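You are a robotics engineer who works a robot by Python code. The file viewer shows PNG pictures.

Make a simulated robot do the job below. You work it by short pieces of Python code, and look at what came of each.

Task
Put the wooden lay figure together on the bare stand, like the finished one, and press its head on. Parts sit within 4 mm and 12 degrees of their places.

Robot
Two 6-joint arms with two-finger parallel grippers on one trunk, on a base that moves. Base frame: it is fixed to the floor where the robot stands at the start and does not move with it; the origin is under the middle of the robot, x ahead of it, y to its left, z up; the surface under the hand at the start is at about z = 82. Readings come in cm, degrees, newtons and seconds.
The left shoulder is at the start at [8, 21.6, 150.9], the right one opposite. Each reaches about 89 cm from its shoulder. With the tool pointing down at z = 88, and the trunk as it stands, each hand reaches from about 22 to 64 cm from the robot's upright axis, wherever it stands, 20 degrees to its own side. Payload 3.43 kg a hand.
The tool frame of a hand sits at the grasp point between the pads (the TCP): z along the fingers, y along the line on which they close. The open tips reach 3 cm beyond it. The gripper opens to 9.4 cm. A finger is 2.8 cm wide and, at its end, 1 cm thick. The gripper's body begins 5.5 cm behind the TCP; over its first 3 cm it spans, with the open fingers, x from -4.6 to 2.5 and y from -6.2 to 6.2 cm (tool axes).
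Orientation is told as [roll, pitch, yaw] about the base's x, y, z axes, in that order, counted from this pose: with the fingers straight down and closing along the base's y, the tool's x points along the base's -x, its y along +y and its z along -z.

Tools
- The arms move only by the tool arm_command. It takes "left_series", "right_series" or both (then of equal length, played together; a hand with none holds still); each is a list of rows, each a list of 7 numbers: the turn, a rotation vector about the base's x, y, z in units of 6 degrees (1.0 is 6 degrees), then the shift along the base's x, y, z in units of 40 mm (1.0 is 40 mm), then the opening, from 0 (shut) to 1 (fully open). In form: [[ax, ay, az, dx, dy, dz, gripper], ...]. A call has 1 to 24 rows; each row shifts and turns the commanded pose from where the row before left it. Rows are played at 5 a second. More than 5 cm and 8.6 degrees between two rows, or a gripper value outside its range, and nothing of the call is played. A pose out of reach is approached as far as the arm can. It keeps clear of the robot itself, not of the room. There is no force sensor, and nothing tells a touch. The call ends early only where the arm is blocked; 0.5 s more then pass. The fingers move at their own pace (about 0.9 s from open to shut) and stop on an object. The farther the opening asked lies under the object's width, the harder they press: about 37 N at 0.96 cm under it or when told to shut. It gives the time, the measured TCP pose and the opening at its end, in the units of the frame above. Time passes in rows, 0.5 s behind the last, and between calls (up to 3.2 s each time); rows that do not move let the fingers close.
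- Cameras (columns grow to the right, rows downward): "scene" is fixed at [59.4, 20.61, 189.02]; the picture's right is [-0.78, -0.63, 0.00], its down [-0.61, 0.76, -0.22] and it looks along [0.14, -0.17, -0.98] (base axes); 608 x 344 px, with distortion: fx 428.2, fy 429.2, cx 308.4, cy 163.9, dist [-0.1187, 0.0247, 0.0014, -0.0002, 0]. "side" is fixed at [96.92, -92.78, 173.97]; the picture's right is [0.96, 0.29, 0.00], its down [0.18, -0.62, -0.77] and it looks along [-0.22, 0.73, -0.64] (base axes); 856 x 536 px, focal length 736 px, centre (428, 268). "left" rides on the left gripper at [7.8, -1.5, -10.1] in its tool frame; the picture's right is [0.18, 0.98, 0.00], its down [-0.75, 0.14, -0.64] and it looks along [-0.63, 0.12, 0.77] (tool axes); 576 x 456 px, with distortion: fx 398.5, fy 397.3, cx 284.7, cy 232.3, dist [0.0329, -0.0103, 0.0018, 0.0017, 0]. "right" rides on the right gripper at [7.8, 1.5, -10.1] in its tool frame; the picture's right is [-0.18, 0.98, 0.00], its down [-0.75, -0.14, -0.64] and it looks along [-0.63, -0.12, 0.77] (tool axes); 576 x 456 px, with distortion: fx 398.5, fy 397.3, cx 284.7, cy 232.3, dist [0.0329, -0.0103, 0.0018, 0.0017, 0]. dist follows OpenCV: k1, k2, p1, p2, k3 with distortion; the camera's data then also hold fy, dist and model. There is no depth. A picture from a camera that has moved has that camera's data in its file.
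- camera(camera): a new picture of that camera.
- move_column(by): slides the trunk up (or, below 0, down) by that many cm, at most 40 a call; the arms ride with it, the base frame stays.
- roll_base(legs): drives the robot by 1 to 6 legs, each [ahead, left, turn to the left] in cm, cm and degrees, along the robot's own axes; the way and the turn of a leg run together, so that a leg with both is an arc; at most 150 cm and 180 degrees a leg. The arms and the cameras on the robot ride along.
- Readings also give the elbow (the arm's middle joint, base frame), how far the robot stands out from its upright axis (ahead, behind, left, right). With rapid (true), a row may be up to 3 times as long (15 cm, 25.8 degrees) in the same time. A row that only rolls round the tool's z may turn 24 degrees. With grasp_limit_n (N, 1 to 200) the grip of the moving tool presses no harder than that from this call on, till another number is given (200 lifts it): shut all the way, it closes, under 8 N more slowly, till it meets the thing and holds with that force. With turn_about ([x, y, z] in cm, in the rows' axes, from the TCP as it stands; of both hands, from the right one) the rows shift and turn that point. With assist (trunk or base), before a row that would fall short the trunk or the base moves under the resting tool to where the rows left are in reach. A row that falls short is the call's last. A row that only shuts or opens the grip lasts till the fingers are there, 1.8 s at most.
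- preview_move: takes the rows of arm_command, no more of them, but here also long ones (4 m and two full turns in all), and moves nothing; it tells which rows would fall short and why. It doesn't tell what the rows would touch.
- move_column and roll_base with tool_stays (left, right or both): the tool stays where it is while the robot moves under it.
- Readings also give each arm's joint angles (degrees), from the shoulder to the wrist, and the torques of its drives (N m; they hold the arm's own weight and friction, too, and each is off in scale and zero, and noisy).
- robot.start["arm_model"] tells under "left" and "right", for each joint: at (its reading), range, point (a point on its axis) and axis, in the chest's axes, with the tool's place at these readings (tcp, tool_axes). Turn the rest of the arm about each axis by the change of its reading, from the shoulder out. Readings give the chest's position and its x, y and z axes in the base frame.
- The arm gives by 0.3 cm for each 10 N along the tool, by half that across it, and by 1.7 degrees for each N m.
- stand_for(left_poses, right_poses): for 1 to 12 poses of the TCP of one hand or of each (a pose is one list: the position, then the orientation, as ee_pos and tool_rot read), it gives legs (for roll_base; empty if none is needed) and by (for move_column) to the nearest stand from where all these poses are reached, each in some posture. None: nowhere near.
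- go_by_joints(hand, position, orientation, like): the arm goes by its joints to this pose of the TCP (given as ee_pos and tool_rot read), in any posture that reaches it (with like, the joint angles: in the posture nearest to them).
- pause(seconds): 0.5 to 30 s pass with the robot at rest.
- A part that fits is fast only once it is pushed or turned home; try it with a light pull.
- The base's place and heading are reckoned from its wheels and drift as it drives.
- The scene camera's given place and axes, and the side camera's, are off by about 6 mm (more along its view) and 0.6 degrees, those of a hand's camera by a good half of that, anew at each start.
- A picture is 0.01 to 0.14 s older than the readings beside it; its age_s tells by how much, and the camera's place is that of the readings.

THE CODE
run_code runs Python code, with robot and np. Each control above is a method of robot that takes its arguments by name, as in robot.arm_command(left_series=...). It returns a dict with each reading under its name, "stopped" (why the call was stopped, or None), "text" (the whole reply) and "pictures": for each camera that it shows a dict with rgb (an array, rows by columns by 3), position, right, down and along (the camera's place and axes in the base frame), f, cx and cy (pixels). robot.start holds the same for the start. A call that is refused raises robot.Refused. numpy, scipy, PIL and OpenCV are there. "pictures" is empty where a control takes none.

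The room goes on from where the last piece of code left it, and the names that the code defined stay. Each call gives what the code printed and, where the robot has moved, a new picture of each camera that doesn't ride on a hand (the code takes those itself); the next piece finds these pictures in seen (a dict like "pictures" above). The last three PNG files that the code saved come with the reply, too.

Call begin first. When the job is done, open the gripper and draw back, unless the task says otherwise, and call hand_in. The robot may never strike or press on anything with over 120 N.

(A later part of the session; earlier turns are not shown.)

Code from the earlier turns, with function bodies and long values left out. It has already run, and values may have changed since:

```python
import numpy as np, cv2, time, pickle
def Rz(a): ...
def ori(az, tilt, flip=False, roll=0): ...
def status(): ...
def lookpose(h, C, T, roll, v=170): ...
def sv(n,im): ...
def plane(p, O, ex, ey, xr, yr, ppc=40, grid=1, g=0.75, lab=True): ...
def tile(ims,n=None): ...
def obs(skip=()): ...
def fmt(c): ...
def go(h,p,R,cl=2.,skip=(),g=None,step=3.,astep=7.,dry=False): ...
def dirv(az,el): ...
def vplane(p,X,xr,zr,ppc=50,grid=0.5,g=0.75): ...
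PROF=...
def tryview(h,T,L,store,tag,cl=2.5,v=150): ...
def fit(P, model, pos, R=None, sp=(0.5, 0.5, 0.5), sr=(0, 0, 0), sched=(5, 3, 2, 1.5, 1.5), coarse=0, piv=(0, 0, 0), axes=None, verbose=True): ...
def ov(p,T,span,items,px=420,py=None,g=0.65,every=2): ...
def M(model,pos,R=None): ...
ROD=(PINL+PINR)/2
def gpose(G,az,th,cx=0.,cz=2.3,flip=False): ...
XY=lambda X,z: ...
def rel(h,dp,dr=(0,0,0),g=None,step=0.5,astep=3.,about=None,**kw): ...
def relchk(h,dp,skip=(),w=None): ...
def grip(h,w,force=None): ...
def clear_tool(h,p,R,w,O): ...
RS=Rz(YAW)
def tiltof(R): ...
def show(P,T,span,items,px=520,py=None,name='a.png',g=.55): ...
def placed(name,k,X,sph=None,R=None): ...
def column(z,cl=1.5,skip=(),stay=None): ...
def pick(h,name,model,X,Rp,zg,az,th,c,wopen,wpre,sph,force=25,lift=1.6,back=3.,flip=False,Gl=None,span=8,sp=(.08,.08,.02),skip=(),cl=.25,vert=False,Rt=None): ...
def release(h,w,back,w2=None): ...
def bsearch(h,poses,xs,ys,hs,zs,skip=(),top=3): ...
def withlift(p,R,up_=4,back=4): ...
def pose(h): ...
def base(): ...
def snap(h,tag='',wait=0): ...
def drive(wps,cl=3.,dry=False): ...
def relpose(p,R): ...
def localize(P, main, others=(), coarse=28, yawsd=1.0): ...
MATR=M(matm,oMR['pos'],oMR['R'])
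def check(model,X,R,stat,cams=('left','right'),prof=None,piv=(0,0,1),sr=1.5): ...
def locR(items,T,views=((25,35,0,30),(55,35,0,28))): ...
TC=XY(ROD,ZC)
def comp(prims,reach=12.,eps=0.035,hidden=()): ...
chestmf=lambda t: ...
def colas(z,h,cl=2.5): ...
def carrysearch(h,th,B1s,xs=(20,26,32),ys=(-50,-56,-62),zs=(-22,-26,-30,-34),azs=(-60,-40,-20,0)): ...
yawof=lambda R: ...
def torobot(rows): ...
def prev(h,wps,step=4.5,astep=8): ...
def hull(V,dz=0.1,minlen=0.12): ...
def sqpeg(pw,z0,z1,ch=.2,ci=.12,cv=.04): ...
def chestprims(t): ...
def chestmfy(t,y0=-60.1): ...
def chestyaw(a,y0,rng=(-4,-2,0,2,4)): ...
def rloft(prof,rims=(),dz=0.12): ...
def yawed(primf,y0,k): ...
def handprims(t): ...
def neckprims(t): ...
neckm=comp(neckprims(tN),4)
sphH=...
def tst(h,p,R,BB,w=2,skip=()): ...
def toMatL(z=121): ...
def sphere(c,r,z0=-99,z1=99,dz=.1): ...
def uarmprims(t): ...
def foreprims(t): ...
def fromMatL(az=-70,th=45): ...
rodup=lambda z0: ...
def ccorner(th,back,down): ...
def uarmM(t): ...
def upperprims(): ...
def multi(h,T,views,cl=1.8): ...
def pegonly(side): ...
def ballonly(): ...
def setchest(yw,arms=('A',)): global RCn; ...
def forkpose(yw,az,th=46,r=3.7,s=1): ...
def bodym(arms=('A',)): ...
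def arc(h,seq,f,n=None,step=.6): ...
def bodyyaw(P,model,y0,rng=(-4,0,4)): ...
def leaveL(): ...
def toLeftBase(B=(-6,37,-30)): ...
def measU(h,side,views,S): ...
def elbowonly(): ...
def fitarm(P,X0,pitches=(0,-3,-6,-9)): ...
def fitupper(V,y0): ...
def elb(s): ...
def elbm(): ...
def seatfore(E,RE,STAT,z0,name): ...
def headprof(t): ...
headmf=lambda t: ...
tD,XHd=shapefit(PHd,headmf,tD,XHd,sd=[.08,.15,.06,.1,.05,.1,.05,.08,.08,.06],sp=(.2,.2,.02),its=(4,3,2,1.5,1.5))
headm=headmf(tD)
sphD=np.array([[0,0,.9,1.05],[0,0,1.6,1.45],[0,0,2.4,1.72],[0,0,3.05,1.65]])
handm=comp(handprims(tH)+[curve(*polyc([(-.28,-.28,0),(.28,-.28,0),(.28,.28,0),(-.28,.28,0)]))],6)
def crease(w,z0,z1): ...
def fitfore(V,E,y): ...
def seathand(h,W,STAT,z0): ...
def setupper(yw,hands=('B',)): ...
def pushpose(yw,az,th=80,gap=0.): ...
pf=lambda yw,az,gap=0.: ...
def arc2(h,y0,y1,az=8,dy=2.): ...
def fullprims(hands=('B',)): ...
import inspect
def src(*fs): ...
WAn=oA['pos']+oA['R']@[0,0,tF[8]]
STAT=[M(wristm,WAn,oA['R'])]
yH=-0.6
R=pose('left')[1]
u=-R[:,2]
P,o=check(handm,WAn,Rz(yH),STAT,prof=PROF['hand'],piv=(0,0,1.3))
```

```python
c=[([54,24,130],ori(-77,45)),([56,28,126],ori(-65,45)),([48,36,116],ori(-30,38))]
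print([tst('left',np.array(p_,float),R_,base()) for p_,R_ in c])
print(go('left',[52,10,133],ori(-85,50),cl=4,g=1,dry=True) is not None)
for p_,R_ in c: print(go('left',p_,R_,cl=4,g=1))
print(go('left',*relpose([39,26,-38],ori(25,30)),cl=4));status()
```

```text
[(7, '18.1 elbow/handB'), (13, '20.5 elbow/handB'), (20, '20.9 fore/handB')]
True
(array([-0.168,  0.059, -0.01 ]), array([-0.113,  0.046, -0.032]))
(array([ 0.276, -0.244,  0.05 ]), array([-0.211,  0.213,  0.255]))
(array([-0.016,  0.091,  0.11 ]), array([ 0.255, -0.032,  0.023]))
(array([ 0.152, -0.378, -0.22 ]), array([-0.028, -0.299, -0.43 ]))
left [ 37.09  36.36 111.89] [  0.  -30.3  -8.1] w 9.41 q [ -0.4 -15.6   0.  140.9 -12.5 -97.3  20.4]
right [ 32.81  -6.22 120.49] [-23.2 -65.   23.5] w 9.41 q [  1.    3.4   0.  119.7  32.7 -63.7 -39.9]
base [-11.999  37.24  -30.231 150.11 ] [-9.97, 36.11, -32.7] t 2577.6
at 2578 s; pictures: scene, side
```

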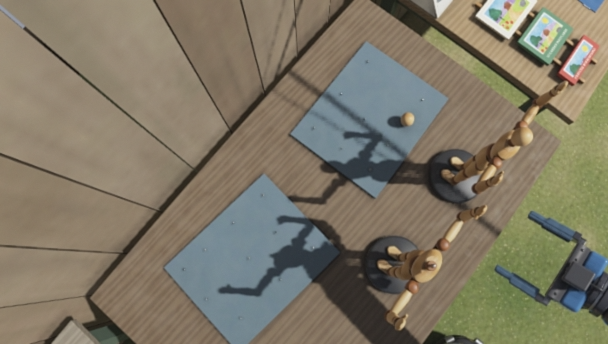

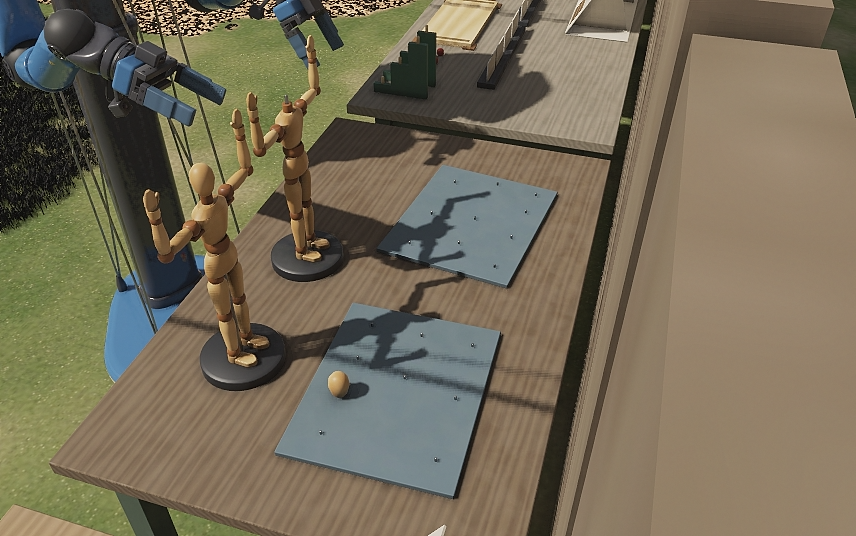

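```python
FIG=np.array([43.3,-19.85,0])
CM=[];CF=[]
tryview('right',XY(ROD,113),[(0,0,0,36)],CM,'cmp',4)
tryview('right',XY(ROD,95),[(0,15,0,36)],CM,'cmp',4)
tryview('right',XY(FIG,95),[(0,15,0,36)],CF,'cmp',4)
tryview('right',XY(FIG,113),[(0,0,0,36)],CF,'cmp',4)
print(len(CM),len(CF));status()
sv('a.png',tile([p['rgb'][::-1,::-1] for p in CM+CF[::-1]],2))
```

```text
2 2
left [ 37.05  36.4  111.97] [  0.  -30.1  -8. ] w 9.41 q [ -0.3 -15.6   0.  141.  -12.4 -97.4  20.2]
right [ 19.44 -22.71 115.31] [-19.2 -60.3  19.8] w 9.41 q [ 32.6   7.8   0.  107.3  53.  -80.6 -65.6]
base [-11.991  37.28  -30.231 150.17 ] [-9.97, 36.11, -32.7] t 2593.4
at 2593 s; pictures: scene, side, a.png
```

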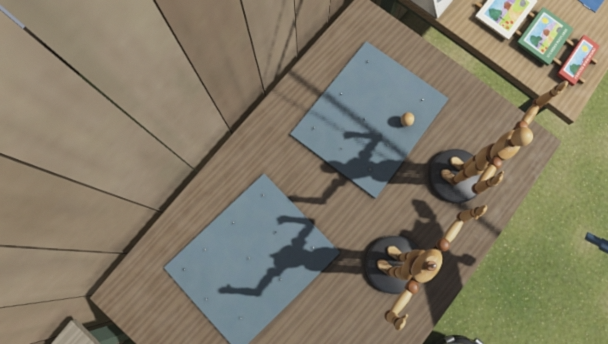

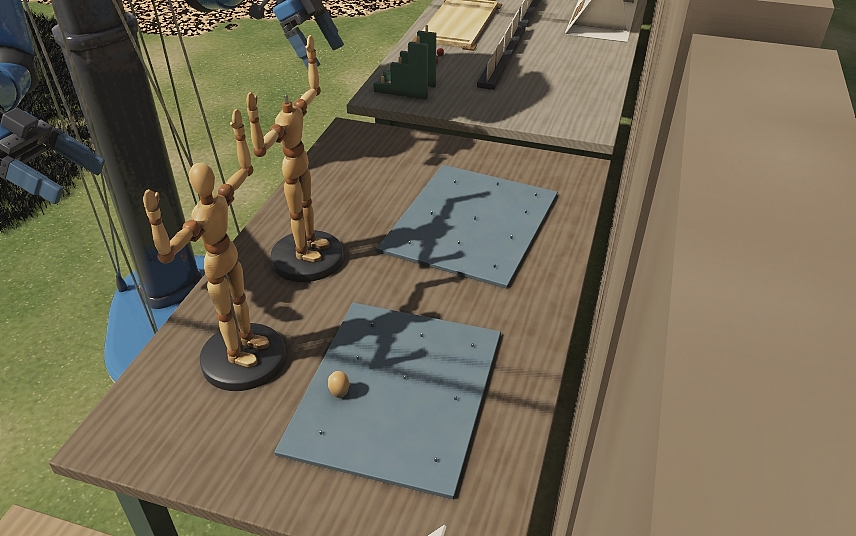

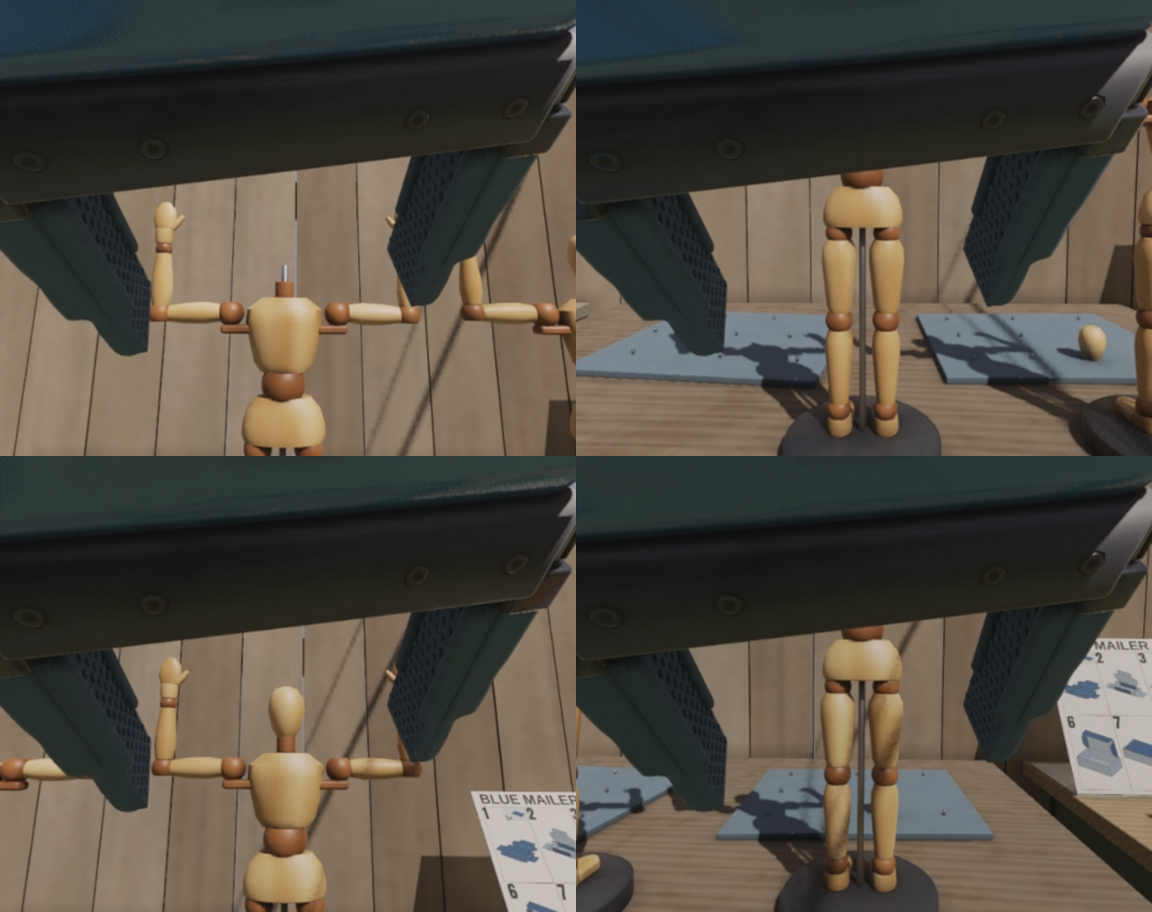

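```python
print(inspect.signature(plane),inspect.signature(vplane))
fullm=comp(fullprims(('A','B')),16)
om=bodyyaw([CM[0]],fullm,-180.4,(-2,0,2))
of=max([fit([CF[1]],fullm,XY(FIG,TC[2]),Rz(d),sp=(.4,.4,.2),sr=(0,0,2),coarse=6,verbose=False) for d in (-3,0,3)],key=lambda o:o['inl']);print(of['pos'],yawof(of['R']),of['inl'])
a=plane(CM[0],XY(om['pos'],0),-dirv(90+yawof(om['R'])+180,0),(0,0,1),(-14,14),(101,125),40)
b=plane(CF[1],XY(of['pos'],0),-dirv(90+yawof(of['R']),0),(0,0,1),(-14,14),(101,125),40)
a=np.asarray(a);b=np.asarray(b);print(a.shape)
sv('a.png',np.vstack([a[:,:],b[:,:]])[::1]);sv('b.png',((a.astype(float)+b)/2).astype(np.uint8))
```

```text
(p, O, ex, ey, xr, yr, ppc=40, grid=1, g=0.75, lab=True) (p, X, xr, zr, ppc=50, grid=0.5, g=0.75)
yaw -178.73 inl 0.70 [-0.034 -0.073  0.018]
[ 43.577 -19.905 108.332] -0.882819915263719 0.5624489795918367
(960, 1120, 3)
at 2593 s; pictures: a.png, b.png
```

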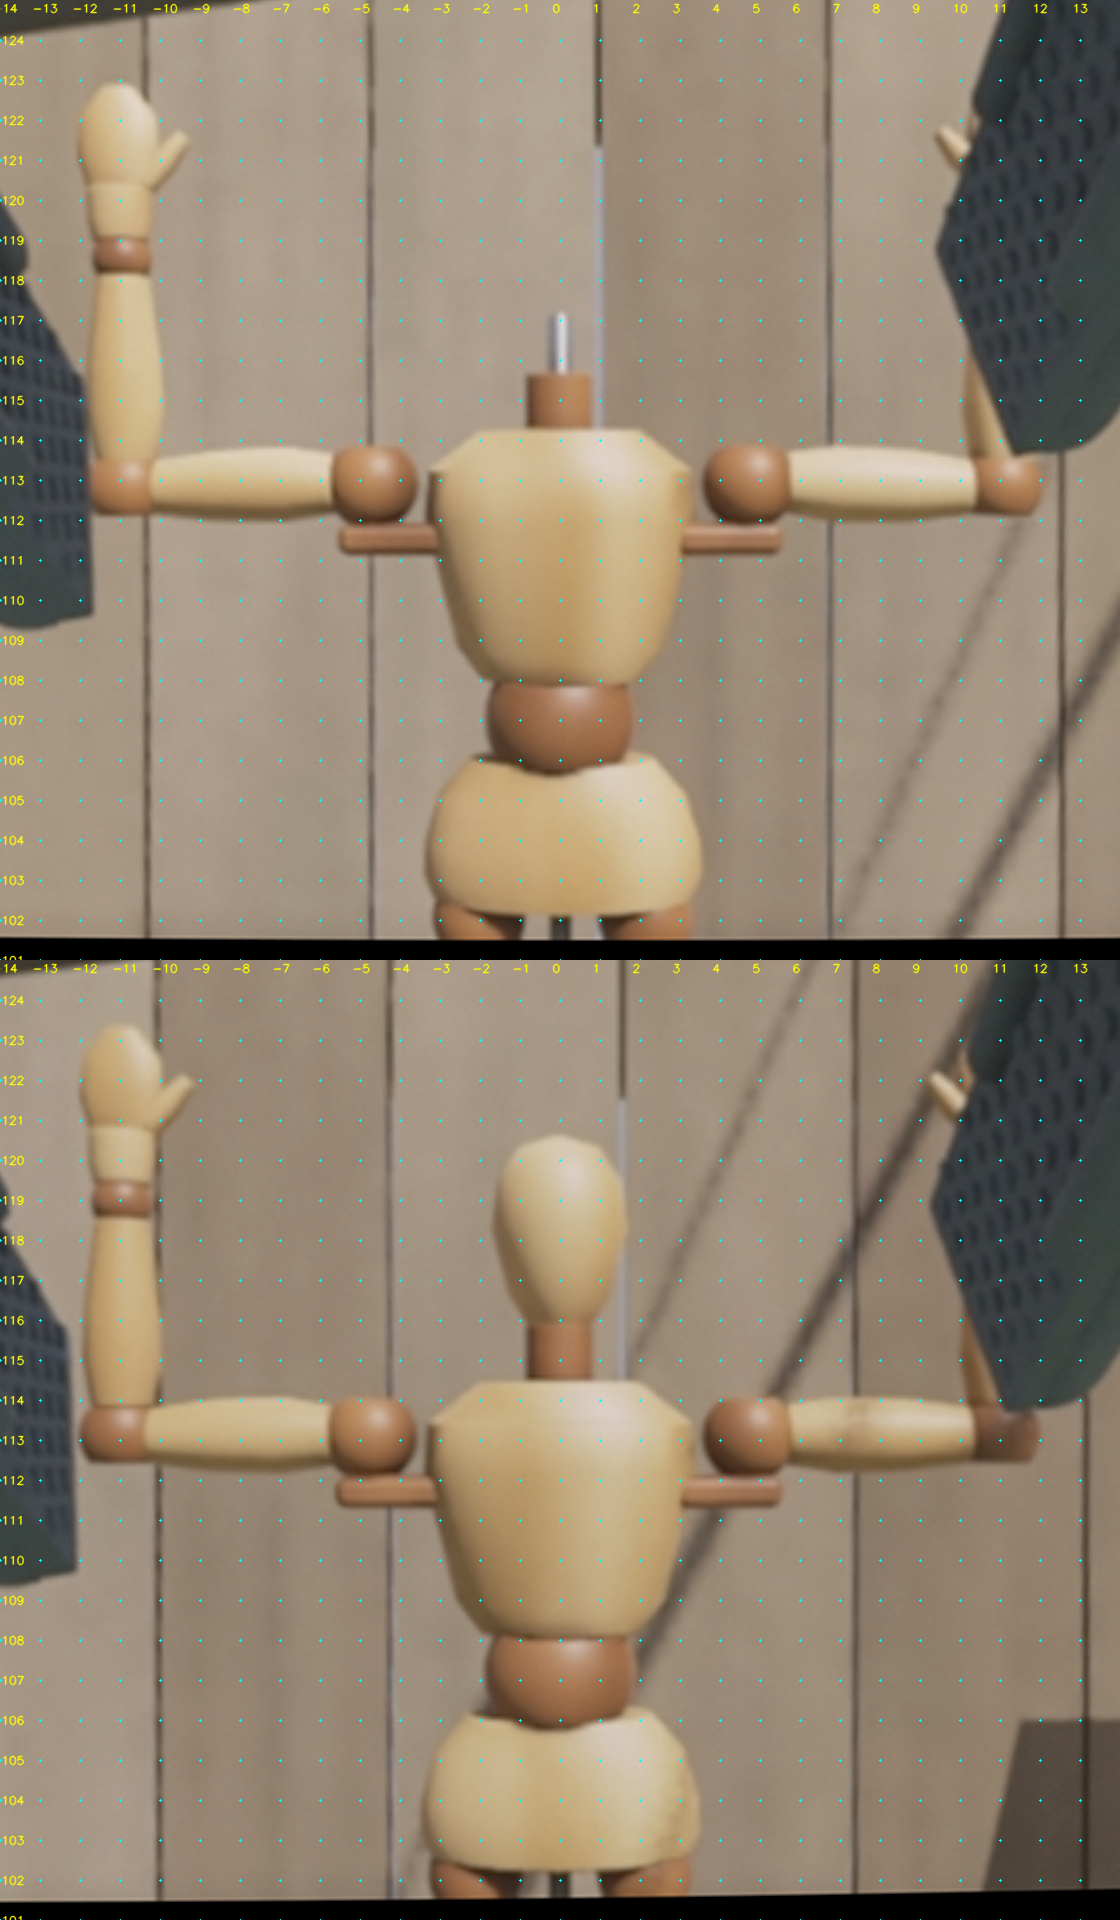

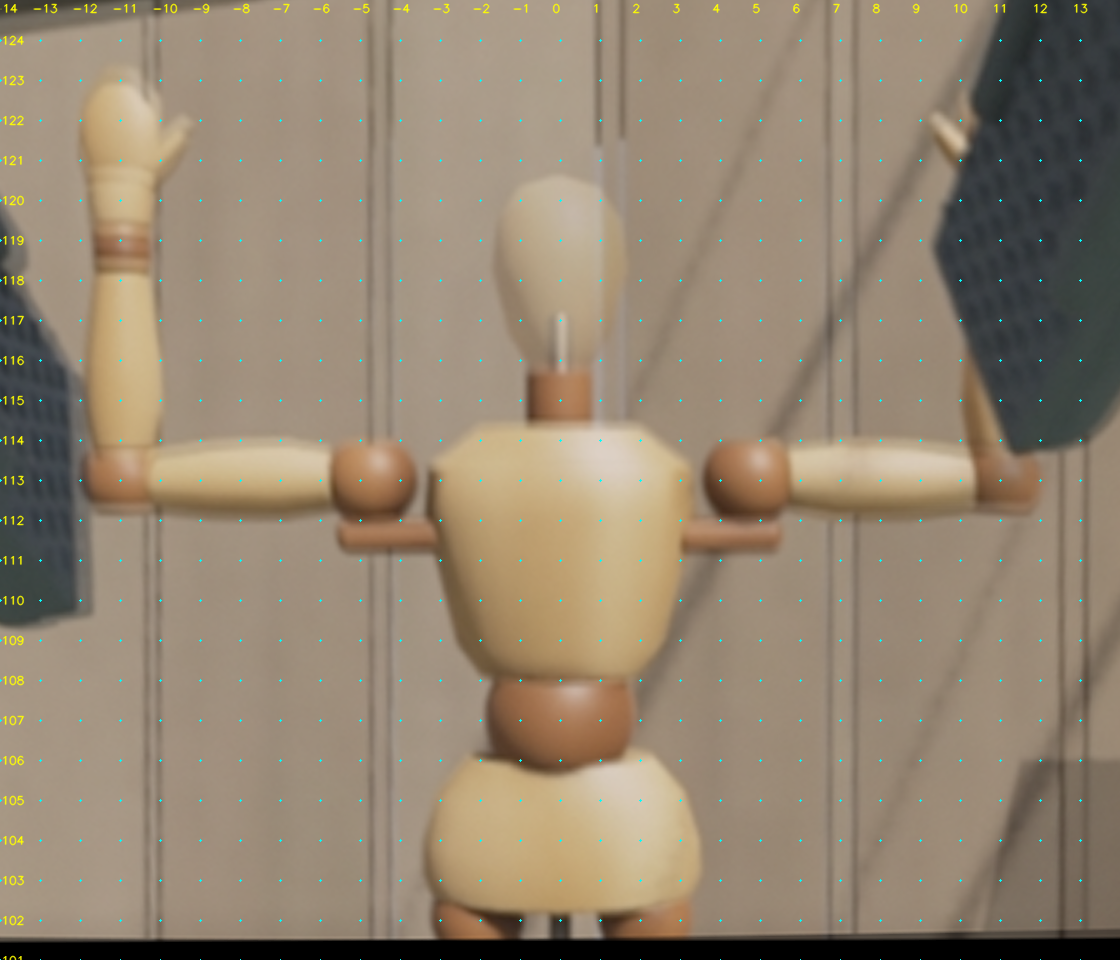

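```python
CH=[];tryview('right',np.array([43,-5.9,117.]),[(0,0,0,26)],CH,'cmp',3)
p=CH[0]
o1=fit([p],handm,WAn,Rz(-.6),sp=(.1,.2,.3),sr=(1.5,0,0),coarse=6)
o2=fit([p],handm,[43.45,-8.85,119.3],Rz(180-.8),sp=(.1,.3,.3),sr=(1.5,0,0),coarse=8)
print(o1['pos'],o2['pos'],tiltof(o1['R']),tiltof(o2['R']))
sv('a.png',plane(p,np.array([43.1,-5.9,0]),(0,-1,0),(0,0,1),(-11,11),(110,125),55))
S=snap('scene','t')
om=bodyyaw([S],fullm,-180.4,(-2,0,2))
of=max([fit([S],fullm,XY(FIG,TC[2]+.1),Rz(d),sp=(.4,.4,.05),sr=(0,0,2),coarse=4,verbose=False) for d in (-3,0,3)],key=lambda o:o['inl']);print(of['pos'],yawof(of['R']),of['inl'])
```

```text
fit [ 42.793  -3.085 118.987] dx [-0.024  0.016 -0.031  0.755] sd [0.082 0.022 0.014 0.47 ] inl 0.84 n 210
  fit [ 43.462  -8.951 119.265] dx [ 0.012 -0.101 -0.035 -0.263] sd [0.085 0.021 0.018 0.505] inl 0.70 n 209
[ 42.793  -3.085 118.987] [ 43.462  -8.951 119.265] [0.755 0.   ] [-0.263  0.   ]
yaw 179.79 inl 0.74 [-0.198  0.228  0.023]
[ 43.156 -19.639 108.111] -0.9868543649798581 0.6362329259525521
at 2597 s; pictures: scene, side, a.png
```

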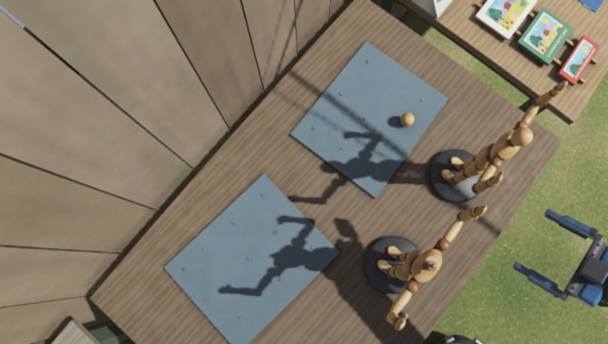

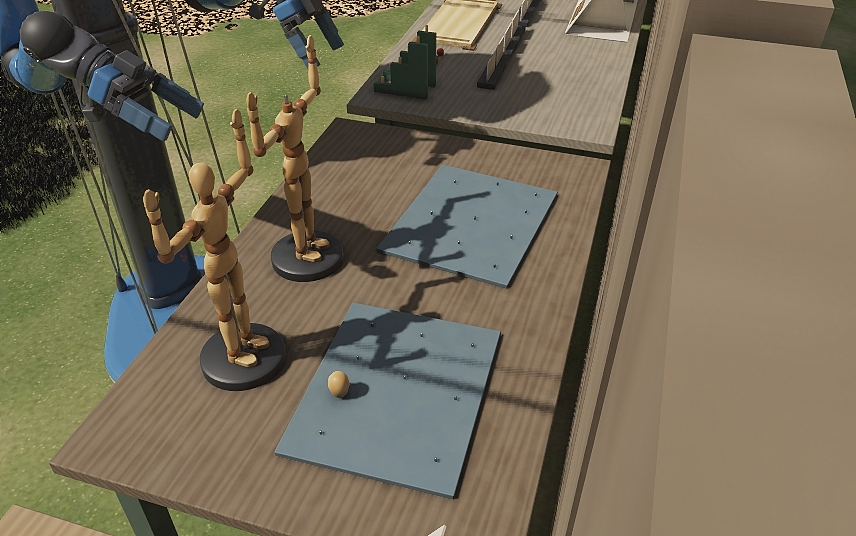

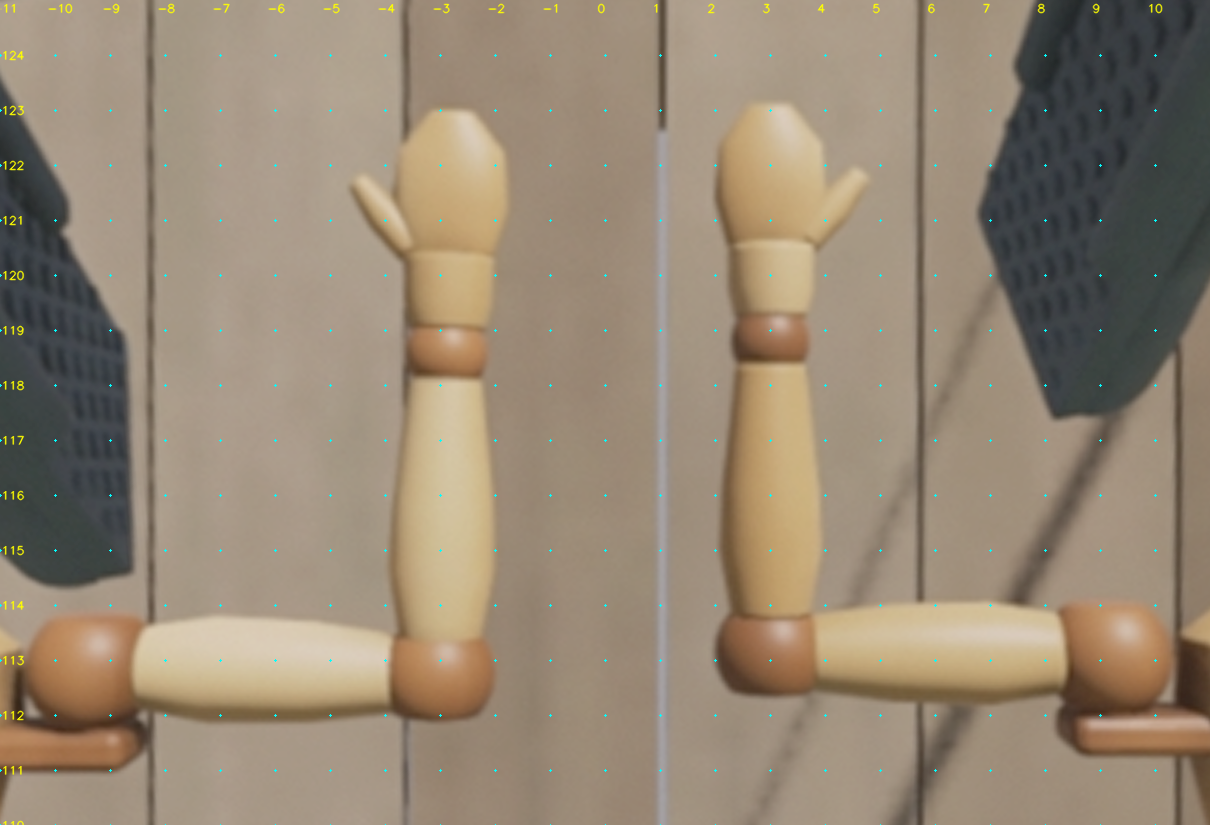

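```python
NA=XY(ROD,119.27)+RS@[0,-10.98,0];NB=XY(ROD,119.27)+RS@[0,10.98,0];print(NA,NB)
V=[];tryview('left',np.array([42.8,12,115.]),[(-75,12,0,32),(-45,8,0,32)],V,'cmp',3)
Vr=[];tryview('right',np.array([42.8,8,116.]),[(25,5,0,36)],Vr,'cmp',3)
for W in ([V[0]],[V[-1]],Vr,V+Vr):
    om=bodyyaw(W,fullm,-180.4,(-2,0,2))
W=V+Vr
for nm,N,y in (('A',NA,-.6),('B',NB,179.4)):
    o1=fit(W,handm,N-[0,0,.28],Rz(y),sp=(.2,.2,.2),sr=(1.5,1.5,2),coarse=4,verbose=False);print(nm,o1['pos']-N,tiltof(o1['R']),yawof(o1['R']),o1['inl'])
o1=fit(W,neckm,XY(ROD,114.27),sp=(.2,.2,.2),verbose=False);print('neck',o1['pos']-XY(ROD,114.27))
sv('a.png',tile([ov(p,np.array([42.8,8,114.]),28,[M(fullm,om['pos'],om['R'])],600,450) for p in W],2))
```

```text
[ 42.657  -3.006 119.27 ] [ 42.958  18.952 119.27 ]
skip -45 8 no ik
yaw 179.58 inl 0.77 [0.016 0.019 0.009]
yaw 179.58 inl 0.77 [0.016 0.019 0.009]
yaw 179.58 inl 0.67 [-0.004 -0.05   0.135]
yaw 179.63 inl 0.61 [ 0.025 -0.019  0.065]
A [ 0.067  0.003 -0.26 ] [0.151 0.596] -0.9943661190017534 0.7022222222222222
B [-0.055  0.048 -0.281] [-1.83  -0.322] 179.89433620399345 0.6430317848410758
neck [ 0.013 -0.027 -0.028]
at 2605 s; pictures: scene, side, a.png
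```

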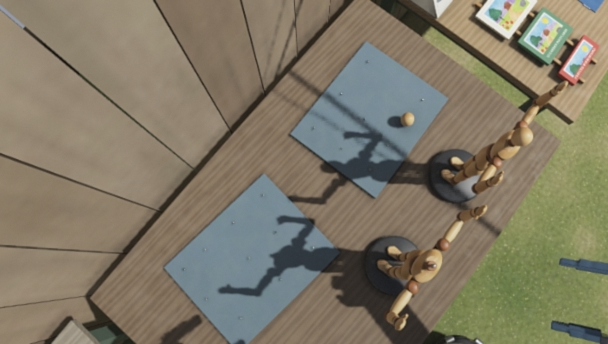

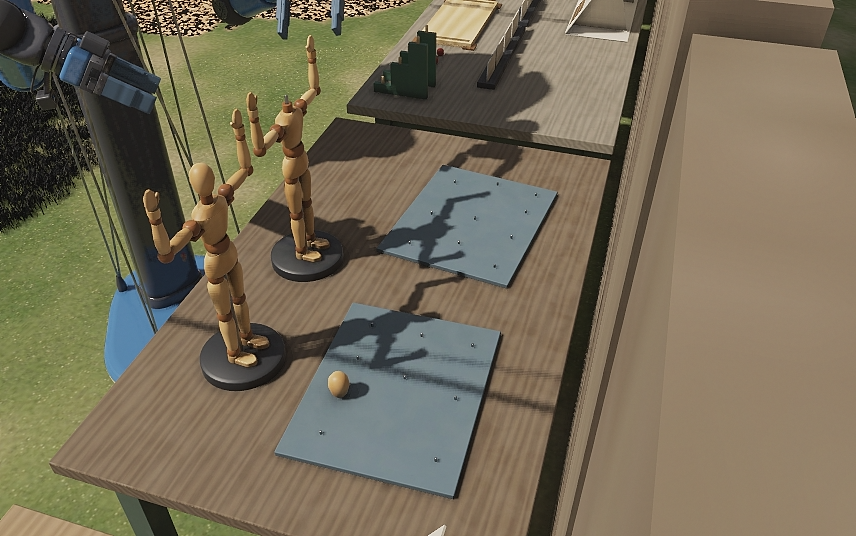

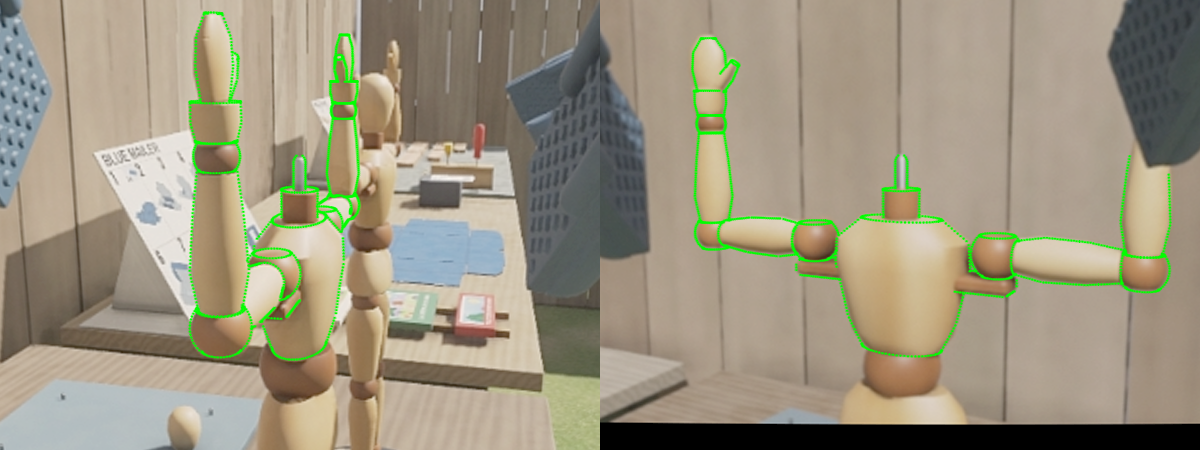

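```python
setupper(-180.4,('A','B'))
print(XHd,tD,ccorner(45,0,1.6))
GD=np.array([0,0,2.4]);SEAT=XY(ROD,115.62)
for th in (40,45):
  cD=ccorner(th,0,1.6)
  for az in (0,15,30):
    p,R=gpose(XHd+GD,az,th,cD[0],cD[2])
    print(th,az,'pick',[fmt(c) for c in sorted(clear_tool('right',p,R,5,obs(('head',))))[:2]],bsearch('right',withlift(p,R),(-4,-10),(-14,-22,-30,-38,-46,-54),(-10,0,15,30),(122,126,131,136),skip=('head',),top=2))
    p,R=gpose(SEAT+GD,az,th,cD[0],cD[2])
    print('   place',[fmt(c) for c in sorted(clear_tool('right',p,R,5,obs(('rod','neck'))))[:2]])
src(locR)
```

```text
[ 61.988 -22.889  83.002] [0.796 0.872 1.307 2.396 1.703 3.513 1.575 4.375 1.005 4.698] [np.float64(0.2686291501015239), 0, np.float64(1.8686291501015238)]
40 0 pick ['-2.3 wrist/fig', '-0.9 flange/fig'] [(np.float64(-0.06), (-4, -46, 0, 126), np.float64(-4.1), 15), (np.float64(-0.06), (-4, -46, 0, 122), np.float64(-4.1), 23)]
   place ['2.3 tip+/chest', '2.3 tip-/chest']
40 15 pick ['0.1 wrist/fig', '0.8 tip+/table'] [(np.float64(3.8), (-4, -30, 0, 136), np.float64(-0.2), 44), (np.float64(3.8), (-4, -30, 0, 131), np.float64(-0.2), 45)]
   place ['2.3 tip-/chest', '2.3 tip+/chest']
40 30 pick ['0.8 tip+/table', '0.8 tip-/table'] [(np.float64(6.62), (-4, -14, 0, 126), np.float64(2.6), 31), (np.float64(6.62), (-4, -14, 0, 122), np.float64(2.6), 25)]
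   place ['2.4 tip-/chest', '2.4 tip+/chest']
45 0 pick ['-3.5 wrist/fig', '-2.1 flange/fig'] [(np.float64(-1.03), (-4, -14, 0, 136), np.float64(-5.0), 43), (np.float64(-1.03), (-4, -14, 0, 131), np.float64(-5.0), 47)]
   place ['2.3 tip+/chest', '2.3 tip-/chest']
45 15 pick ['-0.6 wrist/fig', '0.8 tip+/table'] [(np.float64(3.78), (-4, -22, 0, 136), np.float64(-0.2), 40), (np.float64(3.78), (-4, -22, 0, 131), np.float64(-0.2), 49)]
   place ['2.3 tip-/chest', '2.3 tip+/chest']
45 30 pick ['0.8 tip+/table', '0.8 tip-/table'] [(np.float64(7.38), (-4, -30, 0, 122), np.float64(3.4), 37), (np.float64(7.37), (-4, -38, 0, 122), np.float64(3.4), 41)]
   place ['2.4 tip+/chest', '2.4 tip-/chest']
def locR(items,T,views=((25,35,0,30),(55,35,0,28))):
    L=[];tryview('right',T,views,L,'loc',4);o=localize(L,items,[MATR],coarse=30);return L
at 2605 s; pictures: none, as the robot has not moved
```

```python
cD=ccorner(45,0,1.6)
for az in (30,36,42):
    p,R=gpose(XHd+GD,az,45,cD[0],cD[2])
    print(az,'pick',[fmt(c) for c in sorted([c for c in clear_tool('right',p,R,5,obs(('head',))) if c[2]!='table'])[:2]],[(B,tst('right',p,R,B,skip=('head',))) for B in ((-4,-38,0,122),(-4,-38,0,126),(-4,-38,15,124),(-4,-30,0,124))])
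    p,R=gpose(SEAT+GD,az,45,cD[0],cD[2])
    print('   place',[fmt(c) for c in sorted([c for c in clear_tool('right',p,R,5,obs(('rod','neck'))) if c[2]!='chest'])[:3]])
T=SEAT+[0,0,1]
for B3 in [(-12,16,0),(-18,16,0),(-12,24,0),(-18,24,0),(-12,37,-30),(-16,30,-15),(-20,8,0)]:
    BB=B3+(150.4,)
    print(B3,[tst('right',*gpose(SEAT+GD+[0,0,dz],34,45,cD[0],cD[2]),BB) for dz in (0,4)],[(az,tst('left',*lookpose('left',T-dirv(az,-5)*23,T,0,170),BB)) for az in (-60,-48)])
for az in (-70,-60,-48,-35):
    p,R=lookpose('left',T-dirv(az,-5)*23,T,0,170);print(az,[fmt(c) for c in sorted(clear_tool('left',p,R,9.4,obs()))[:2]])
```

```text
30 pick ['3.5 wrist/fig', '3.8 cam/fig'] [((-4, -38, 0, 122), (48, '4.2 fore/fig')), ((-4, -38, 0, 126), (50, '4.2 fore/fig')), ((-4, -38, 15, 124), (45, '3.5 upper/table')), ((-4, -30, 0, 124), (47, '4.1 fore/fig'))]
   place ['2.6 body/handA', '3.7 fin-/handA', '5.8 box/handA']
36 pick ['3.9 fin-/pinsR', '4.4 tip-/pinsR'] [((-4, -38, 0, 122), (48, '4.1 upper/neigh')), ((-4, -38, 0, 126), (51, '5.8 fore/fig')), ((-4, -38, 15, 124), (45, '3.1 upper/neigh')), ((-4, -30, 0, 124), (47, '5.2 upper/table'))]
   place ['1.8 body/handA', '3.2 fin-/handA', '5.7 box/handA']
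42 pick ['4.1 fin-/pinsR', '4.5 tip-/pinsR'] [((-4, -38, 0, 122), (48, '3.6 upper/neigh')), ((-4, -38, 0, 126), (51, '6.0 upper/neigh')), ((-4, -38, 15, 124), (45, '2.6 upper/neigh')), ((-4, -30, 0, 124), (45, '5.2 upper/table'))]
   place ['1.0 body/handA', '2.7 fin-/handA', '5.7 box/handA']
(-12, 16, 0) [(22, '12.6 fore/handA'), (17, '15.1 fore/handA')] [(-60, (27, '15.4 fore/handB')), (-48, (21, '17.3 fore/handB'))]
(-18, 16, 0) [(27, '12.6 fore/handA'), (20, '15.3 fore/handA')] [(-60, (38, '15.4 fore/handB')), (-48, (30, '17.3 fore/handB'))]
(-12, 24, 0) [(20, '12.6 fore/handA'), (13, '15.1 fore/handA')] [(-60, (31, '15.4 fore/handB')), (-48, (26, '17.3 fore/handB'))]
(-18, 24, 0) [(23, '12.6 fore/handA'), (17, '15.4 fore/handA')] [(-60, (41, '15.4 fore/handB')), (-48, (35, '17.3 fore/handB'))]
(-12, 37, -30) [(23, '12.6 fore/handA'), (19, '15.5 fore/handA')] [(-60, (22, '15.4 fore/handB')), (-48, (20, '17.3 fore/handB'))]
(-16, 30, -15) [(24, '12.6 fore/handA'), (19, '15.5 fore/handA')] [(-60, (31, '15.4 fore/handB')), (-48, (27, '17.3 fore/handB'))]
(-20, 8, 0) [(31, '12.6 fore/handA'), (25, '15.4 fore/handA')] [(-60, (34, '15.4 fore/handB')), (-48, (32, '17.3 fore/handB'))]
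-70 ['-0.2 fin+/handB', '0.2 tip+/foreB']
-60 ['-1.1 tip+/foreB', '-0.9 fin+/handB']
-48 ['0.6 tip+/foreB', '0.9 fin+/handB']
-35 ['2.6 tip+/foreB', '3.3 fin+/handB']
at 2605 s; pictures: none, as the robot has not moved
```

```python
leaveL();status()
drive([(-8,20,0),(-8,-38,0),(-4,-38,0)]);status()
print(go('right',[58,-46,112],ori(30,25),cl=4,g=1));column(138);status()
```

```text
(array([-0.068, -0.297, -0.02 ]), array([ 0.199, -0.191,  0.131]))
(array([ 0.084, -0.224, -0.1  ]), array([-0.191, -0.183, -0.13 ]))
drive clearance (np.float64(13.604937583767704), 'fin-', np.str_('uarmB'), 'left')
base [ -4.284  20.143  -0.904 150.13 ] []
(array([-0.01 ,  0.051,  0.   ]), array([-0.155, -0.276,  0.042]))
left [12.18 71.78 98.13] [-0.3  0.1 76.7] w 9.41 q [  83.1   -4.1    0.   109.4    0.3 -105.5   -3.1]
right [ 15.81 -38.82 103.13] [  0.3 -17.8 -63.1] w 9.41 q [ 69.5  -5.2   0.  118.    3.2 -95.3  -8.9]
base [ -4.335  20.16   -0.909 150.13 ] [-3.18, 18.36, -3.5] t 2623.0
drive clearance (np.float64(9.611117085813312), 'base', 'legs')
base [ -4.293 -38.651  -1.202 150.19 ] []
left [10.02 12.68 98.1 ] [-0.1  0.1 76.1] w 9.41 q [  82.9   -4.1    0.   109.6    0.1 -105.6   -3. ]
right [ 13.17 -97.63 103.11] [  0.1 -17.8 -63.3] w 9.41 q [ 69.5  -5.2   0.  118.    3.2 -95.3  -8.9]
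base [ -4.293 -38.651  -1.202 150.19 ] [-5.23, -39.63, -3.7] t 2630.0
(array([ 0.036,  0.235, -0.12 ]), array([-0.185, -0.222, -0.188]))
left [10.15 12.85 85.97] [-0.1  0.1 76.1] w 9.41 q [  82.9   -4.2    0.   109.6    0.1 -105.5   -3. ]
right [ 56.66 -50.06  99.8 ] [ -0.3 -25.1  27.5] w 9.41 q [-13.6  24.8   0.   93.2   7.1 -93.9 -15.5]
base [ -4.345 -38.603  -1.202 138.12 ] [-5.23, -39.63, -3.7] t 2638.8
at 2639 s; pictures: scene, side
```

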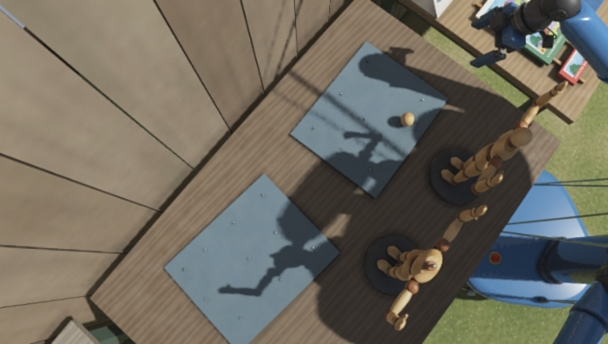

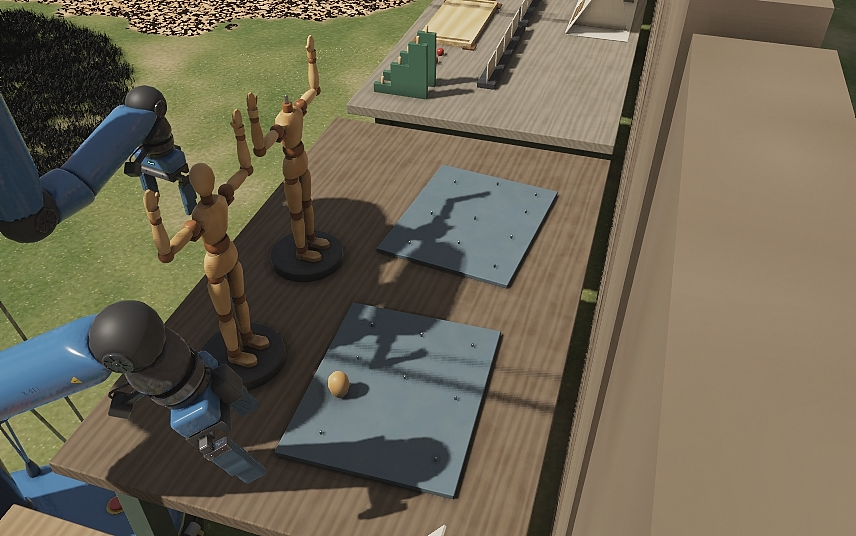

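```python
L=[];tryview('right',XHd+[3,4,2],[(65,45,0,32),(45,35,0,30)],L,'loc',4);print(len(L))
if L: localize(L,[M(headm,XHd)],[MATR],coarse=30)
sv('a.png',tile([ov(p,XHd+[3,6,1],30,[M(headm,XHd),MATR],600,500) for p in L],2));status()
```

```text
skip 45 35 goal clearance 0.4 fore/fig
1
  coarse [0.247 0.865] inl 0.65 n 105
  yaw -0.8556309575739177 inl 0.67 n 124
drift [-0.162 -1.045  0.   ] yaw -0.883463502945338 inl 0.81 sd [0.01  0.015 0.103]
left [10.09 12.84 85.95] [-0.1  0.1 76.1] w 9.41 q [  82.9   -4.2    0.   109.5    0.1 -105.5   -3. ]
right [ 59.29 -34.31 100.06] [ -2.9 -16.4  73.5] w 9.41 q [-26.   44.9   0.   60.3  10.9 -92.3 -49.1]
base [ -3.93  -38.566  -0.319 138.11 ] [-5.23, -39.63, -3.7] t 2643.3
at 2643 s; pictures: scene, side, a.png
```

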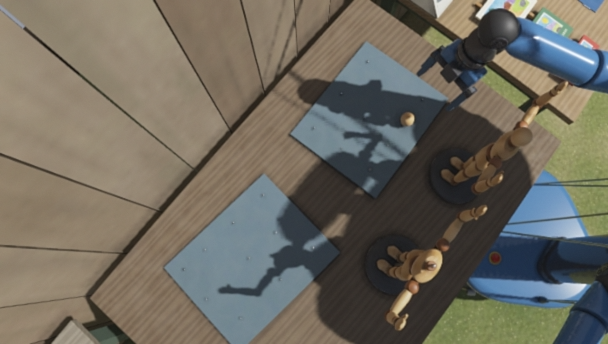

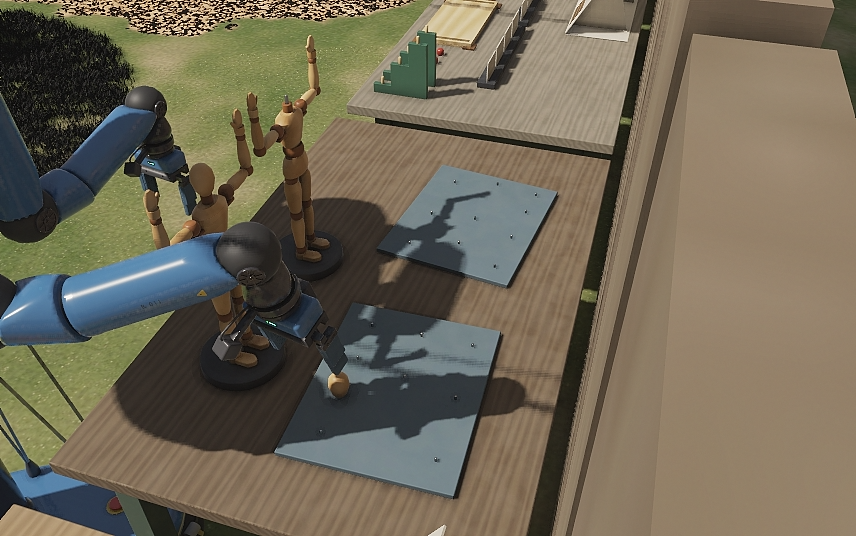

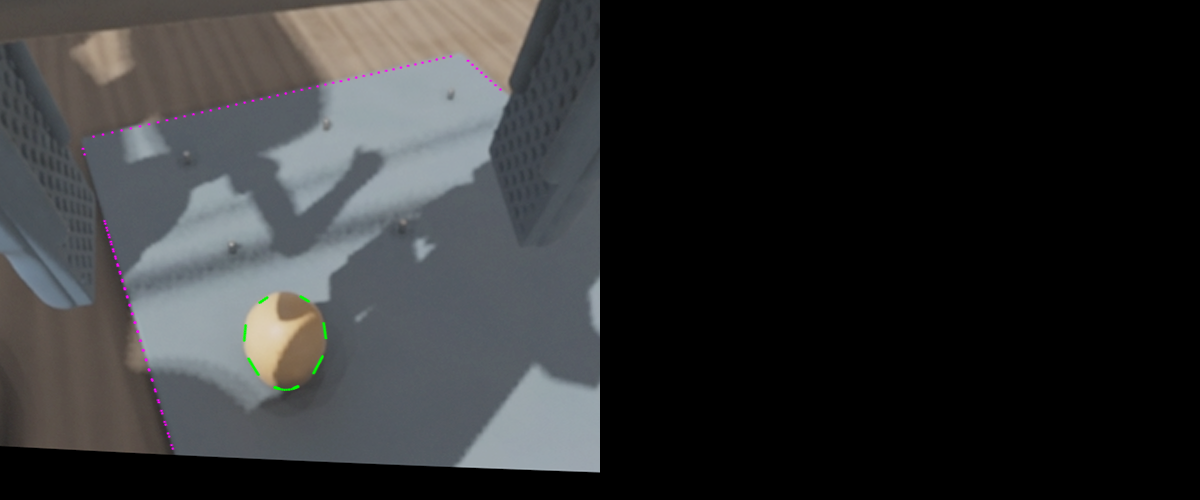

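```python
print(go('right',[59,-33,97],ori(55,35),cl=3))
print(colas(126,'right'));status()
V=[];tryview('right',XHd+[0,0,2.3],[(85,18,0,22),(38,18,0,21)],V,'mr',3)
o=fit(V,headm,XHd,sp=(.3,.3,.02),coarse=6);print(o['pos']-XHd)
sv('a.png',tile([ov(p,XHd+[0,0,2.3],7,[M(headm,o['pos'])],500,500) for p in V],2));status()
```

```text
(array([ 0.18, -0.28, -0.06]), array([-0.211,  0.047,  0.165]))
126.0
left [10.05 12.85 73.92] [-0.1  0.1 76.1] w 9.41 q [  82.9   -4.1    0.   109.3    0.1 -105.3   -3. ]
right [ 57.78 -38.5   96.99] [ -0.1 -34.9  51.8] w 9.41 q [-20.2  34.3   0.   91.4  19.3 -95.7 -28.2]
base [ -3.787 -38.617  -0.319 126.08 ] [-5.23, -39.63, -3.7] t 2647.2
  fit [ 61.973 -23.053  83.019] dx [-0.015 -0.164  0.017] sd [0.009 0.015 0.011] inl 0.74 n 277
[-0.015 -0.164  0.017]
left [10.04 12.84 73.89] [-0.1  0.1 76.1] w 9.41 q [  82.9   -4.1    0.   109.2    0.1 -105.2   -3. ]
right [ 55.46 -32.82  89.94] [ -9.6 -43.   49.2] w 9.41 q [-30.3  22.7   0.   93.4   6.2 -72.7 -18.2]
base [ -3.787 -38.608  -0.319 126.08 ] [-5.23, -39.63, -3.7] t 2655.4
at 2655 s; pictures: scene, side, a.png
```

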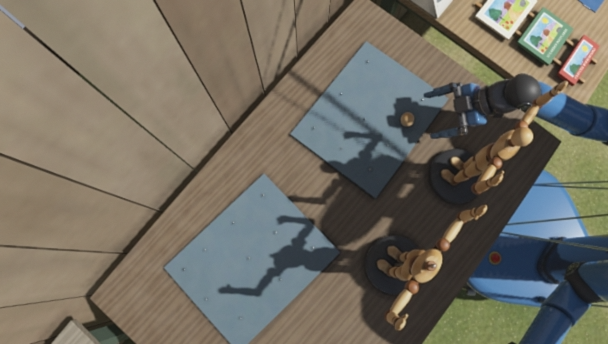

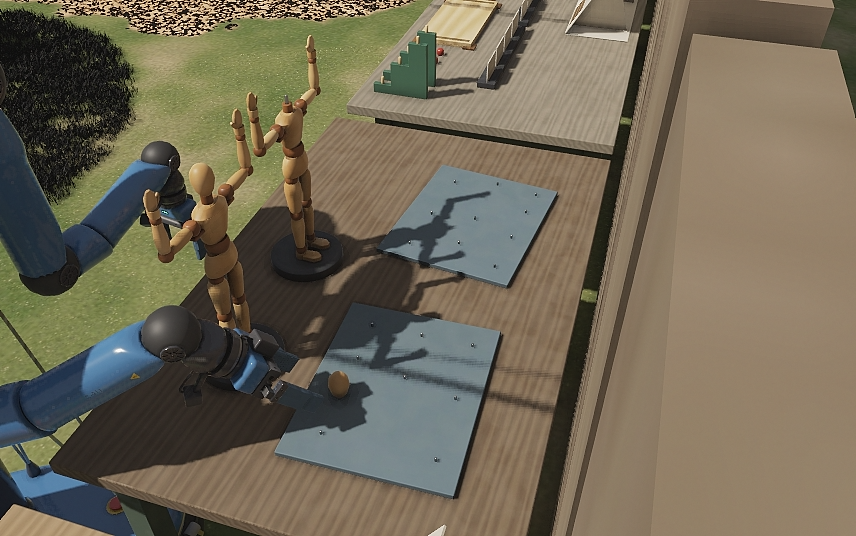

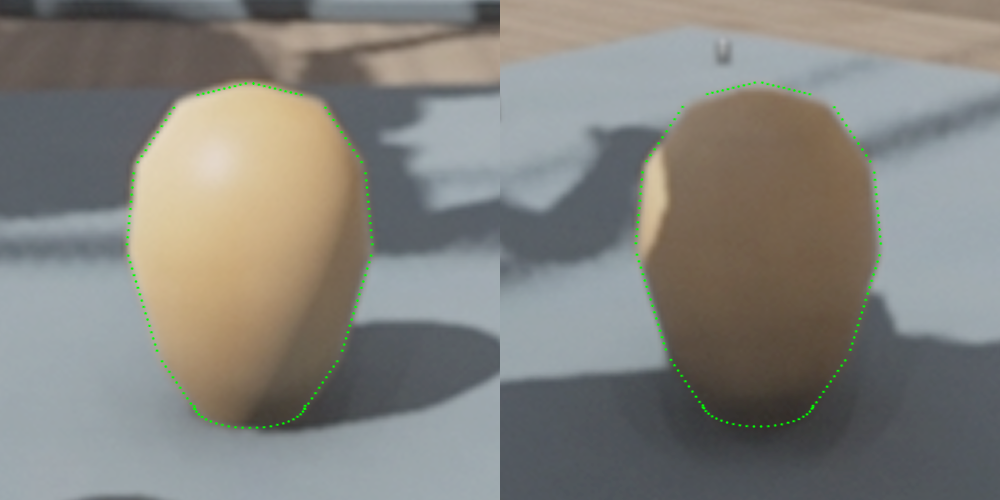

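```python
XHd2=o['pos'].copy();XHd2[2]=83;placed('head',None,XHd2,sphD)
grip('right',5.6)
a2,o2=pick('right','head',headm,XHd2,np.eye(3),2.45,34,45,cD,5.6,4.4,sphD,force=35,lift=2.0,back=3.5,span=8)
status()
```

```text
grasp clearance 0.8 tip+/table
  L-c [-0.013  0.018  3.485] inl 0.72 [-0.052 -0.008 -0.028]
  L-c [-0.088  0.046  0.45 ] inl 0.58 [ 0.003  0.018 -0.013]
  L-c [ 0.006 -0.091 -0.004] inl 0.42 [-0.034 -0.016 -0.018]
  L-c [ 0.151 -0.006  0.087] inl 0.50 [-0.081  0.052 -0.021]
  closed w 3.14 in tool [0.403 0.039 1.95 ] tilt [0.777 0.437] inl 0.40
  lifted w 3.14 in tool [0.345 0.065 1.905] tilt [-0.529 -0.243] inl 0.64
left [10.04 12.84 73.89] [-0.1  0.1 76.1] w 9.41 q [  82.9   -4.1    0.   109.2    0.1 -105.2   -3. ]
right [ 60.29 -28.94  89.13] [ -0.3 -44.7  30.8] w 3.14 q [-32.9  31.4   0.   77.3   0.9 -64.   -1.5]
base [ -3.787 -38.608  -0.319 126.08 ] [-5.23, -39.63, -3.7] t 2676.5
at 2677 s; pictures: scene, side, a.png
```

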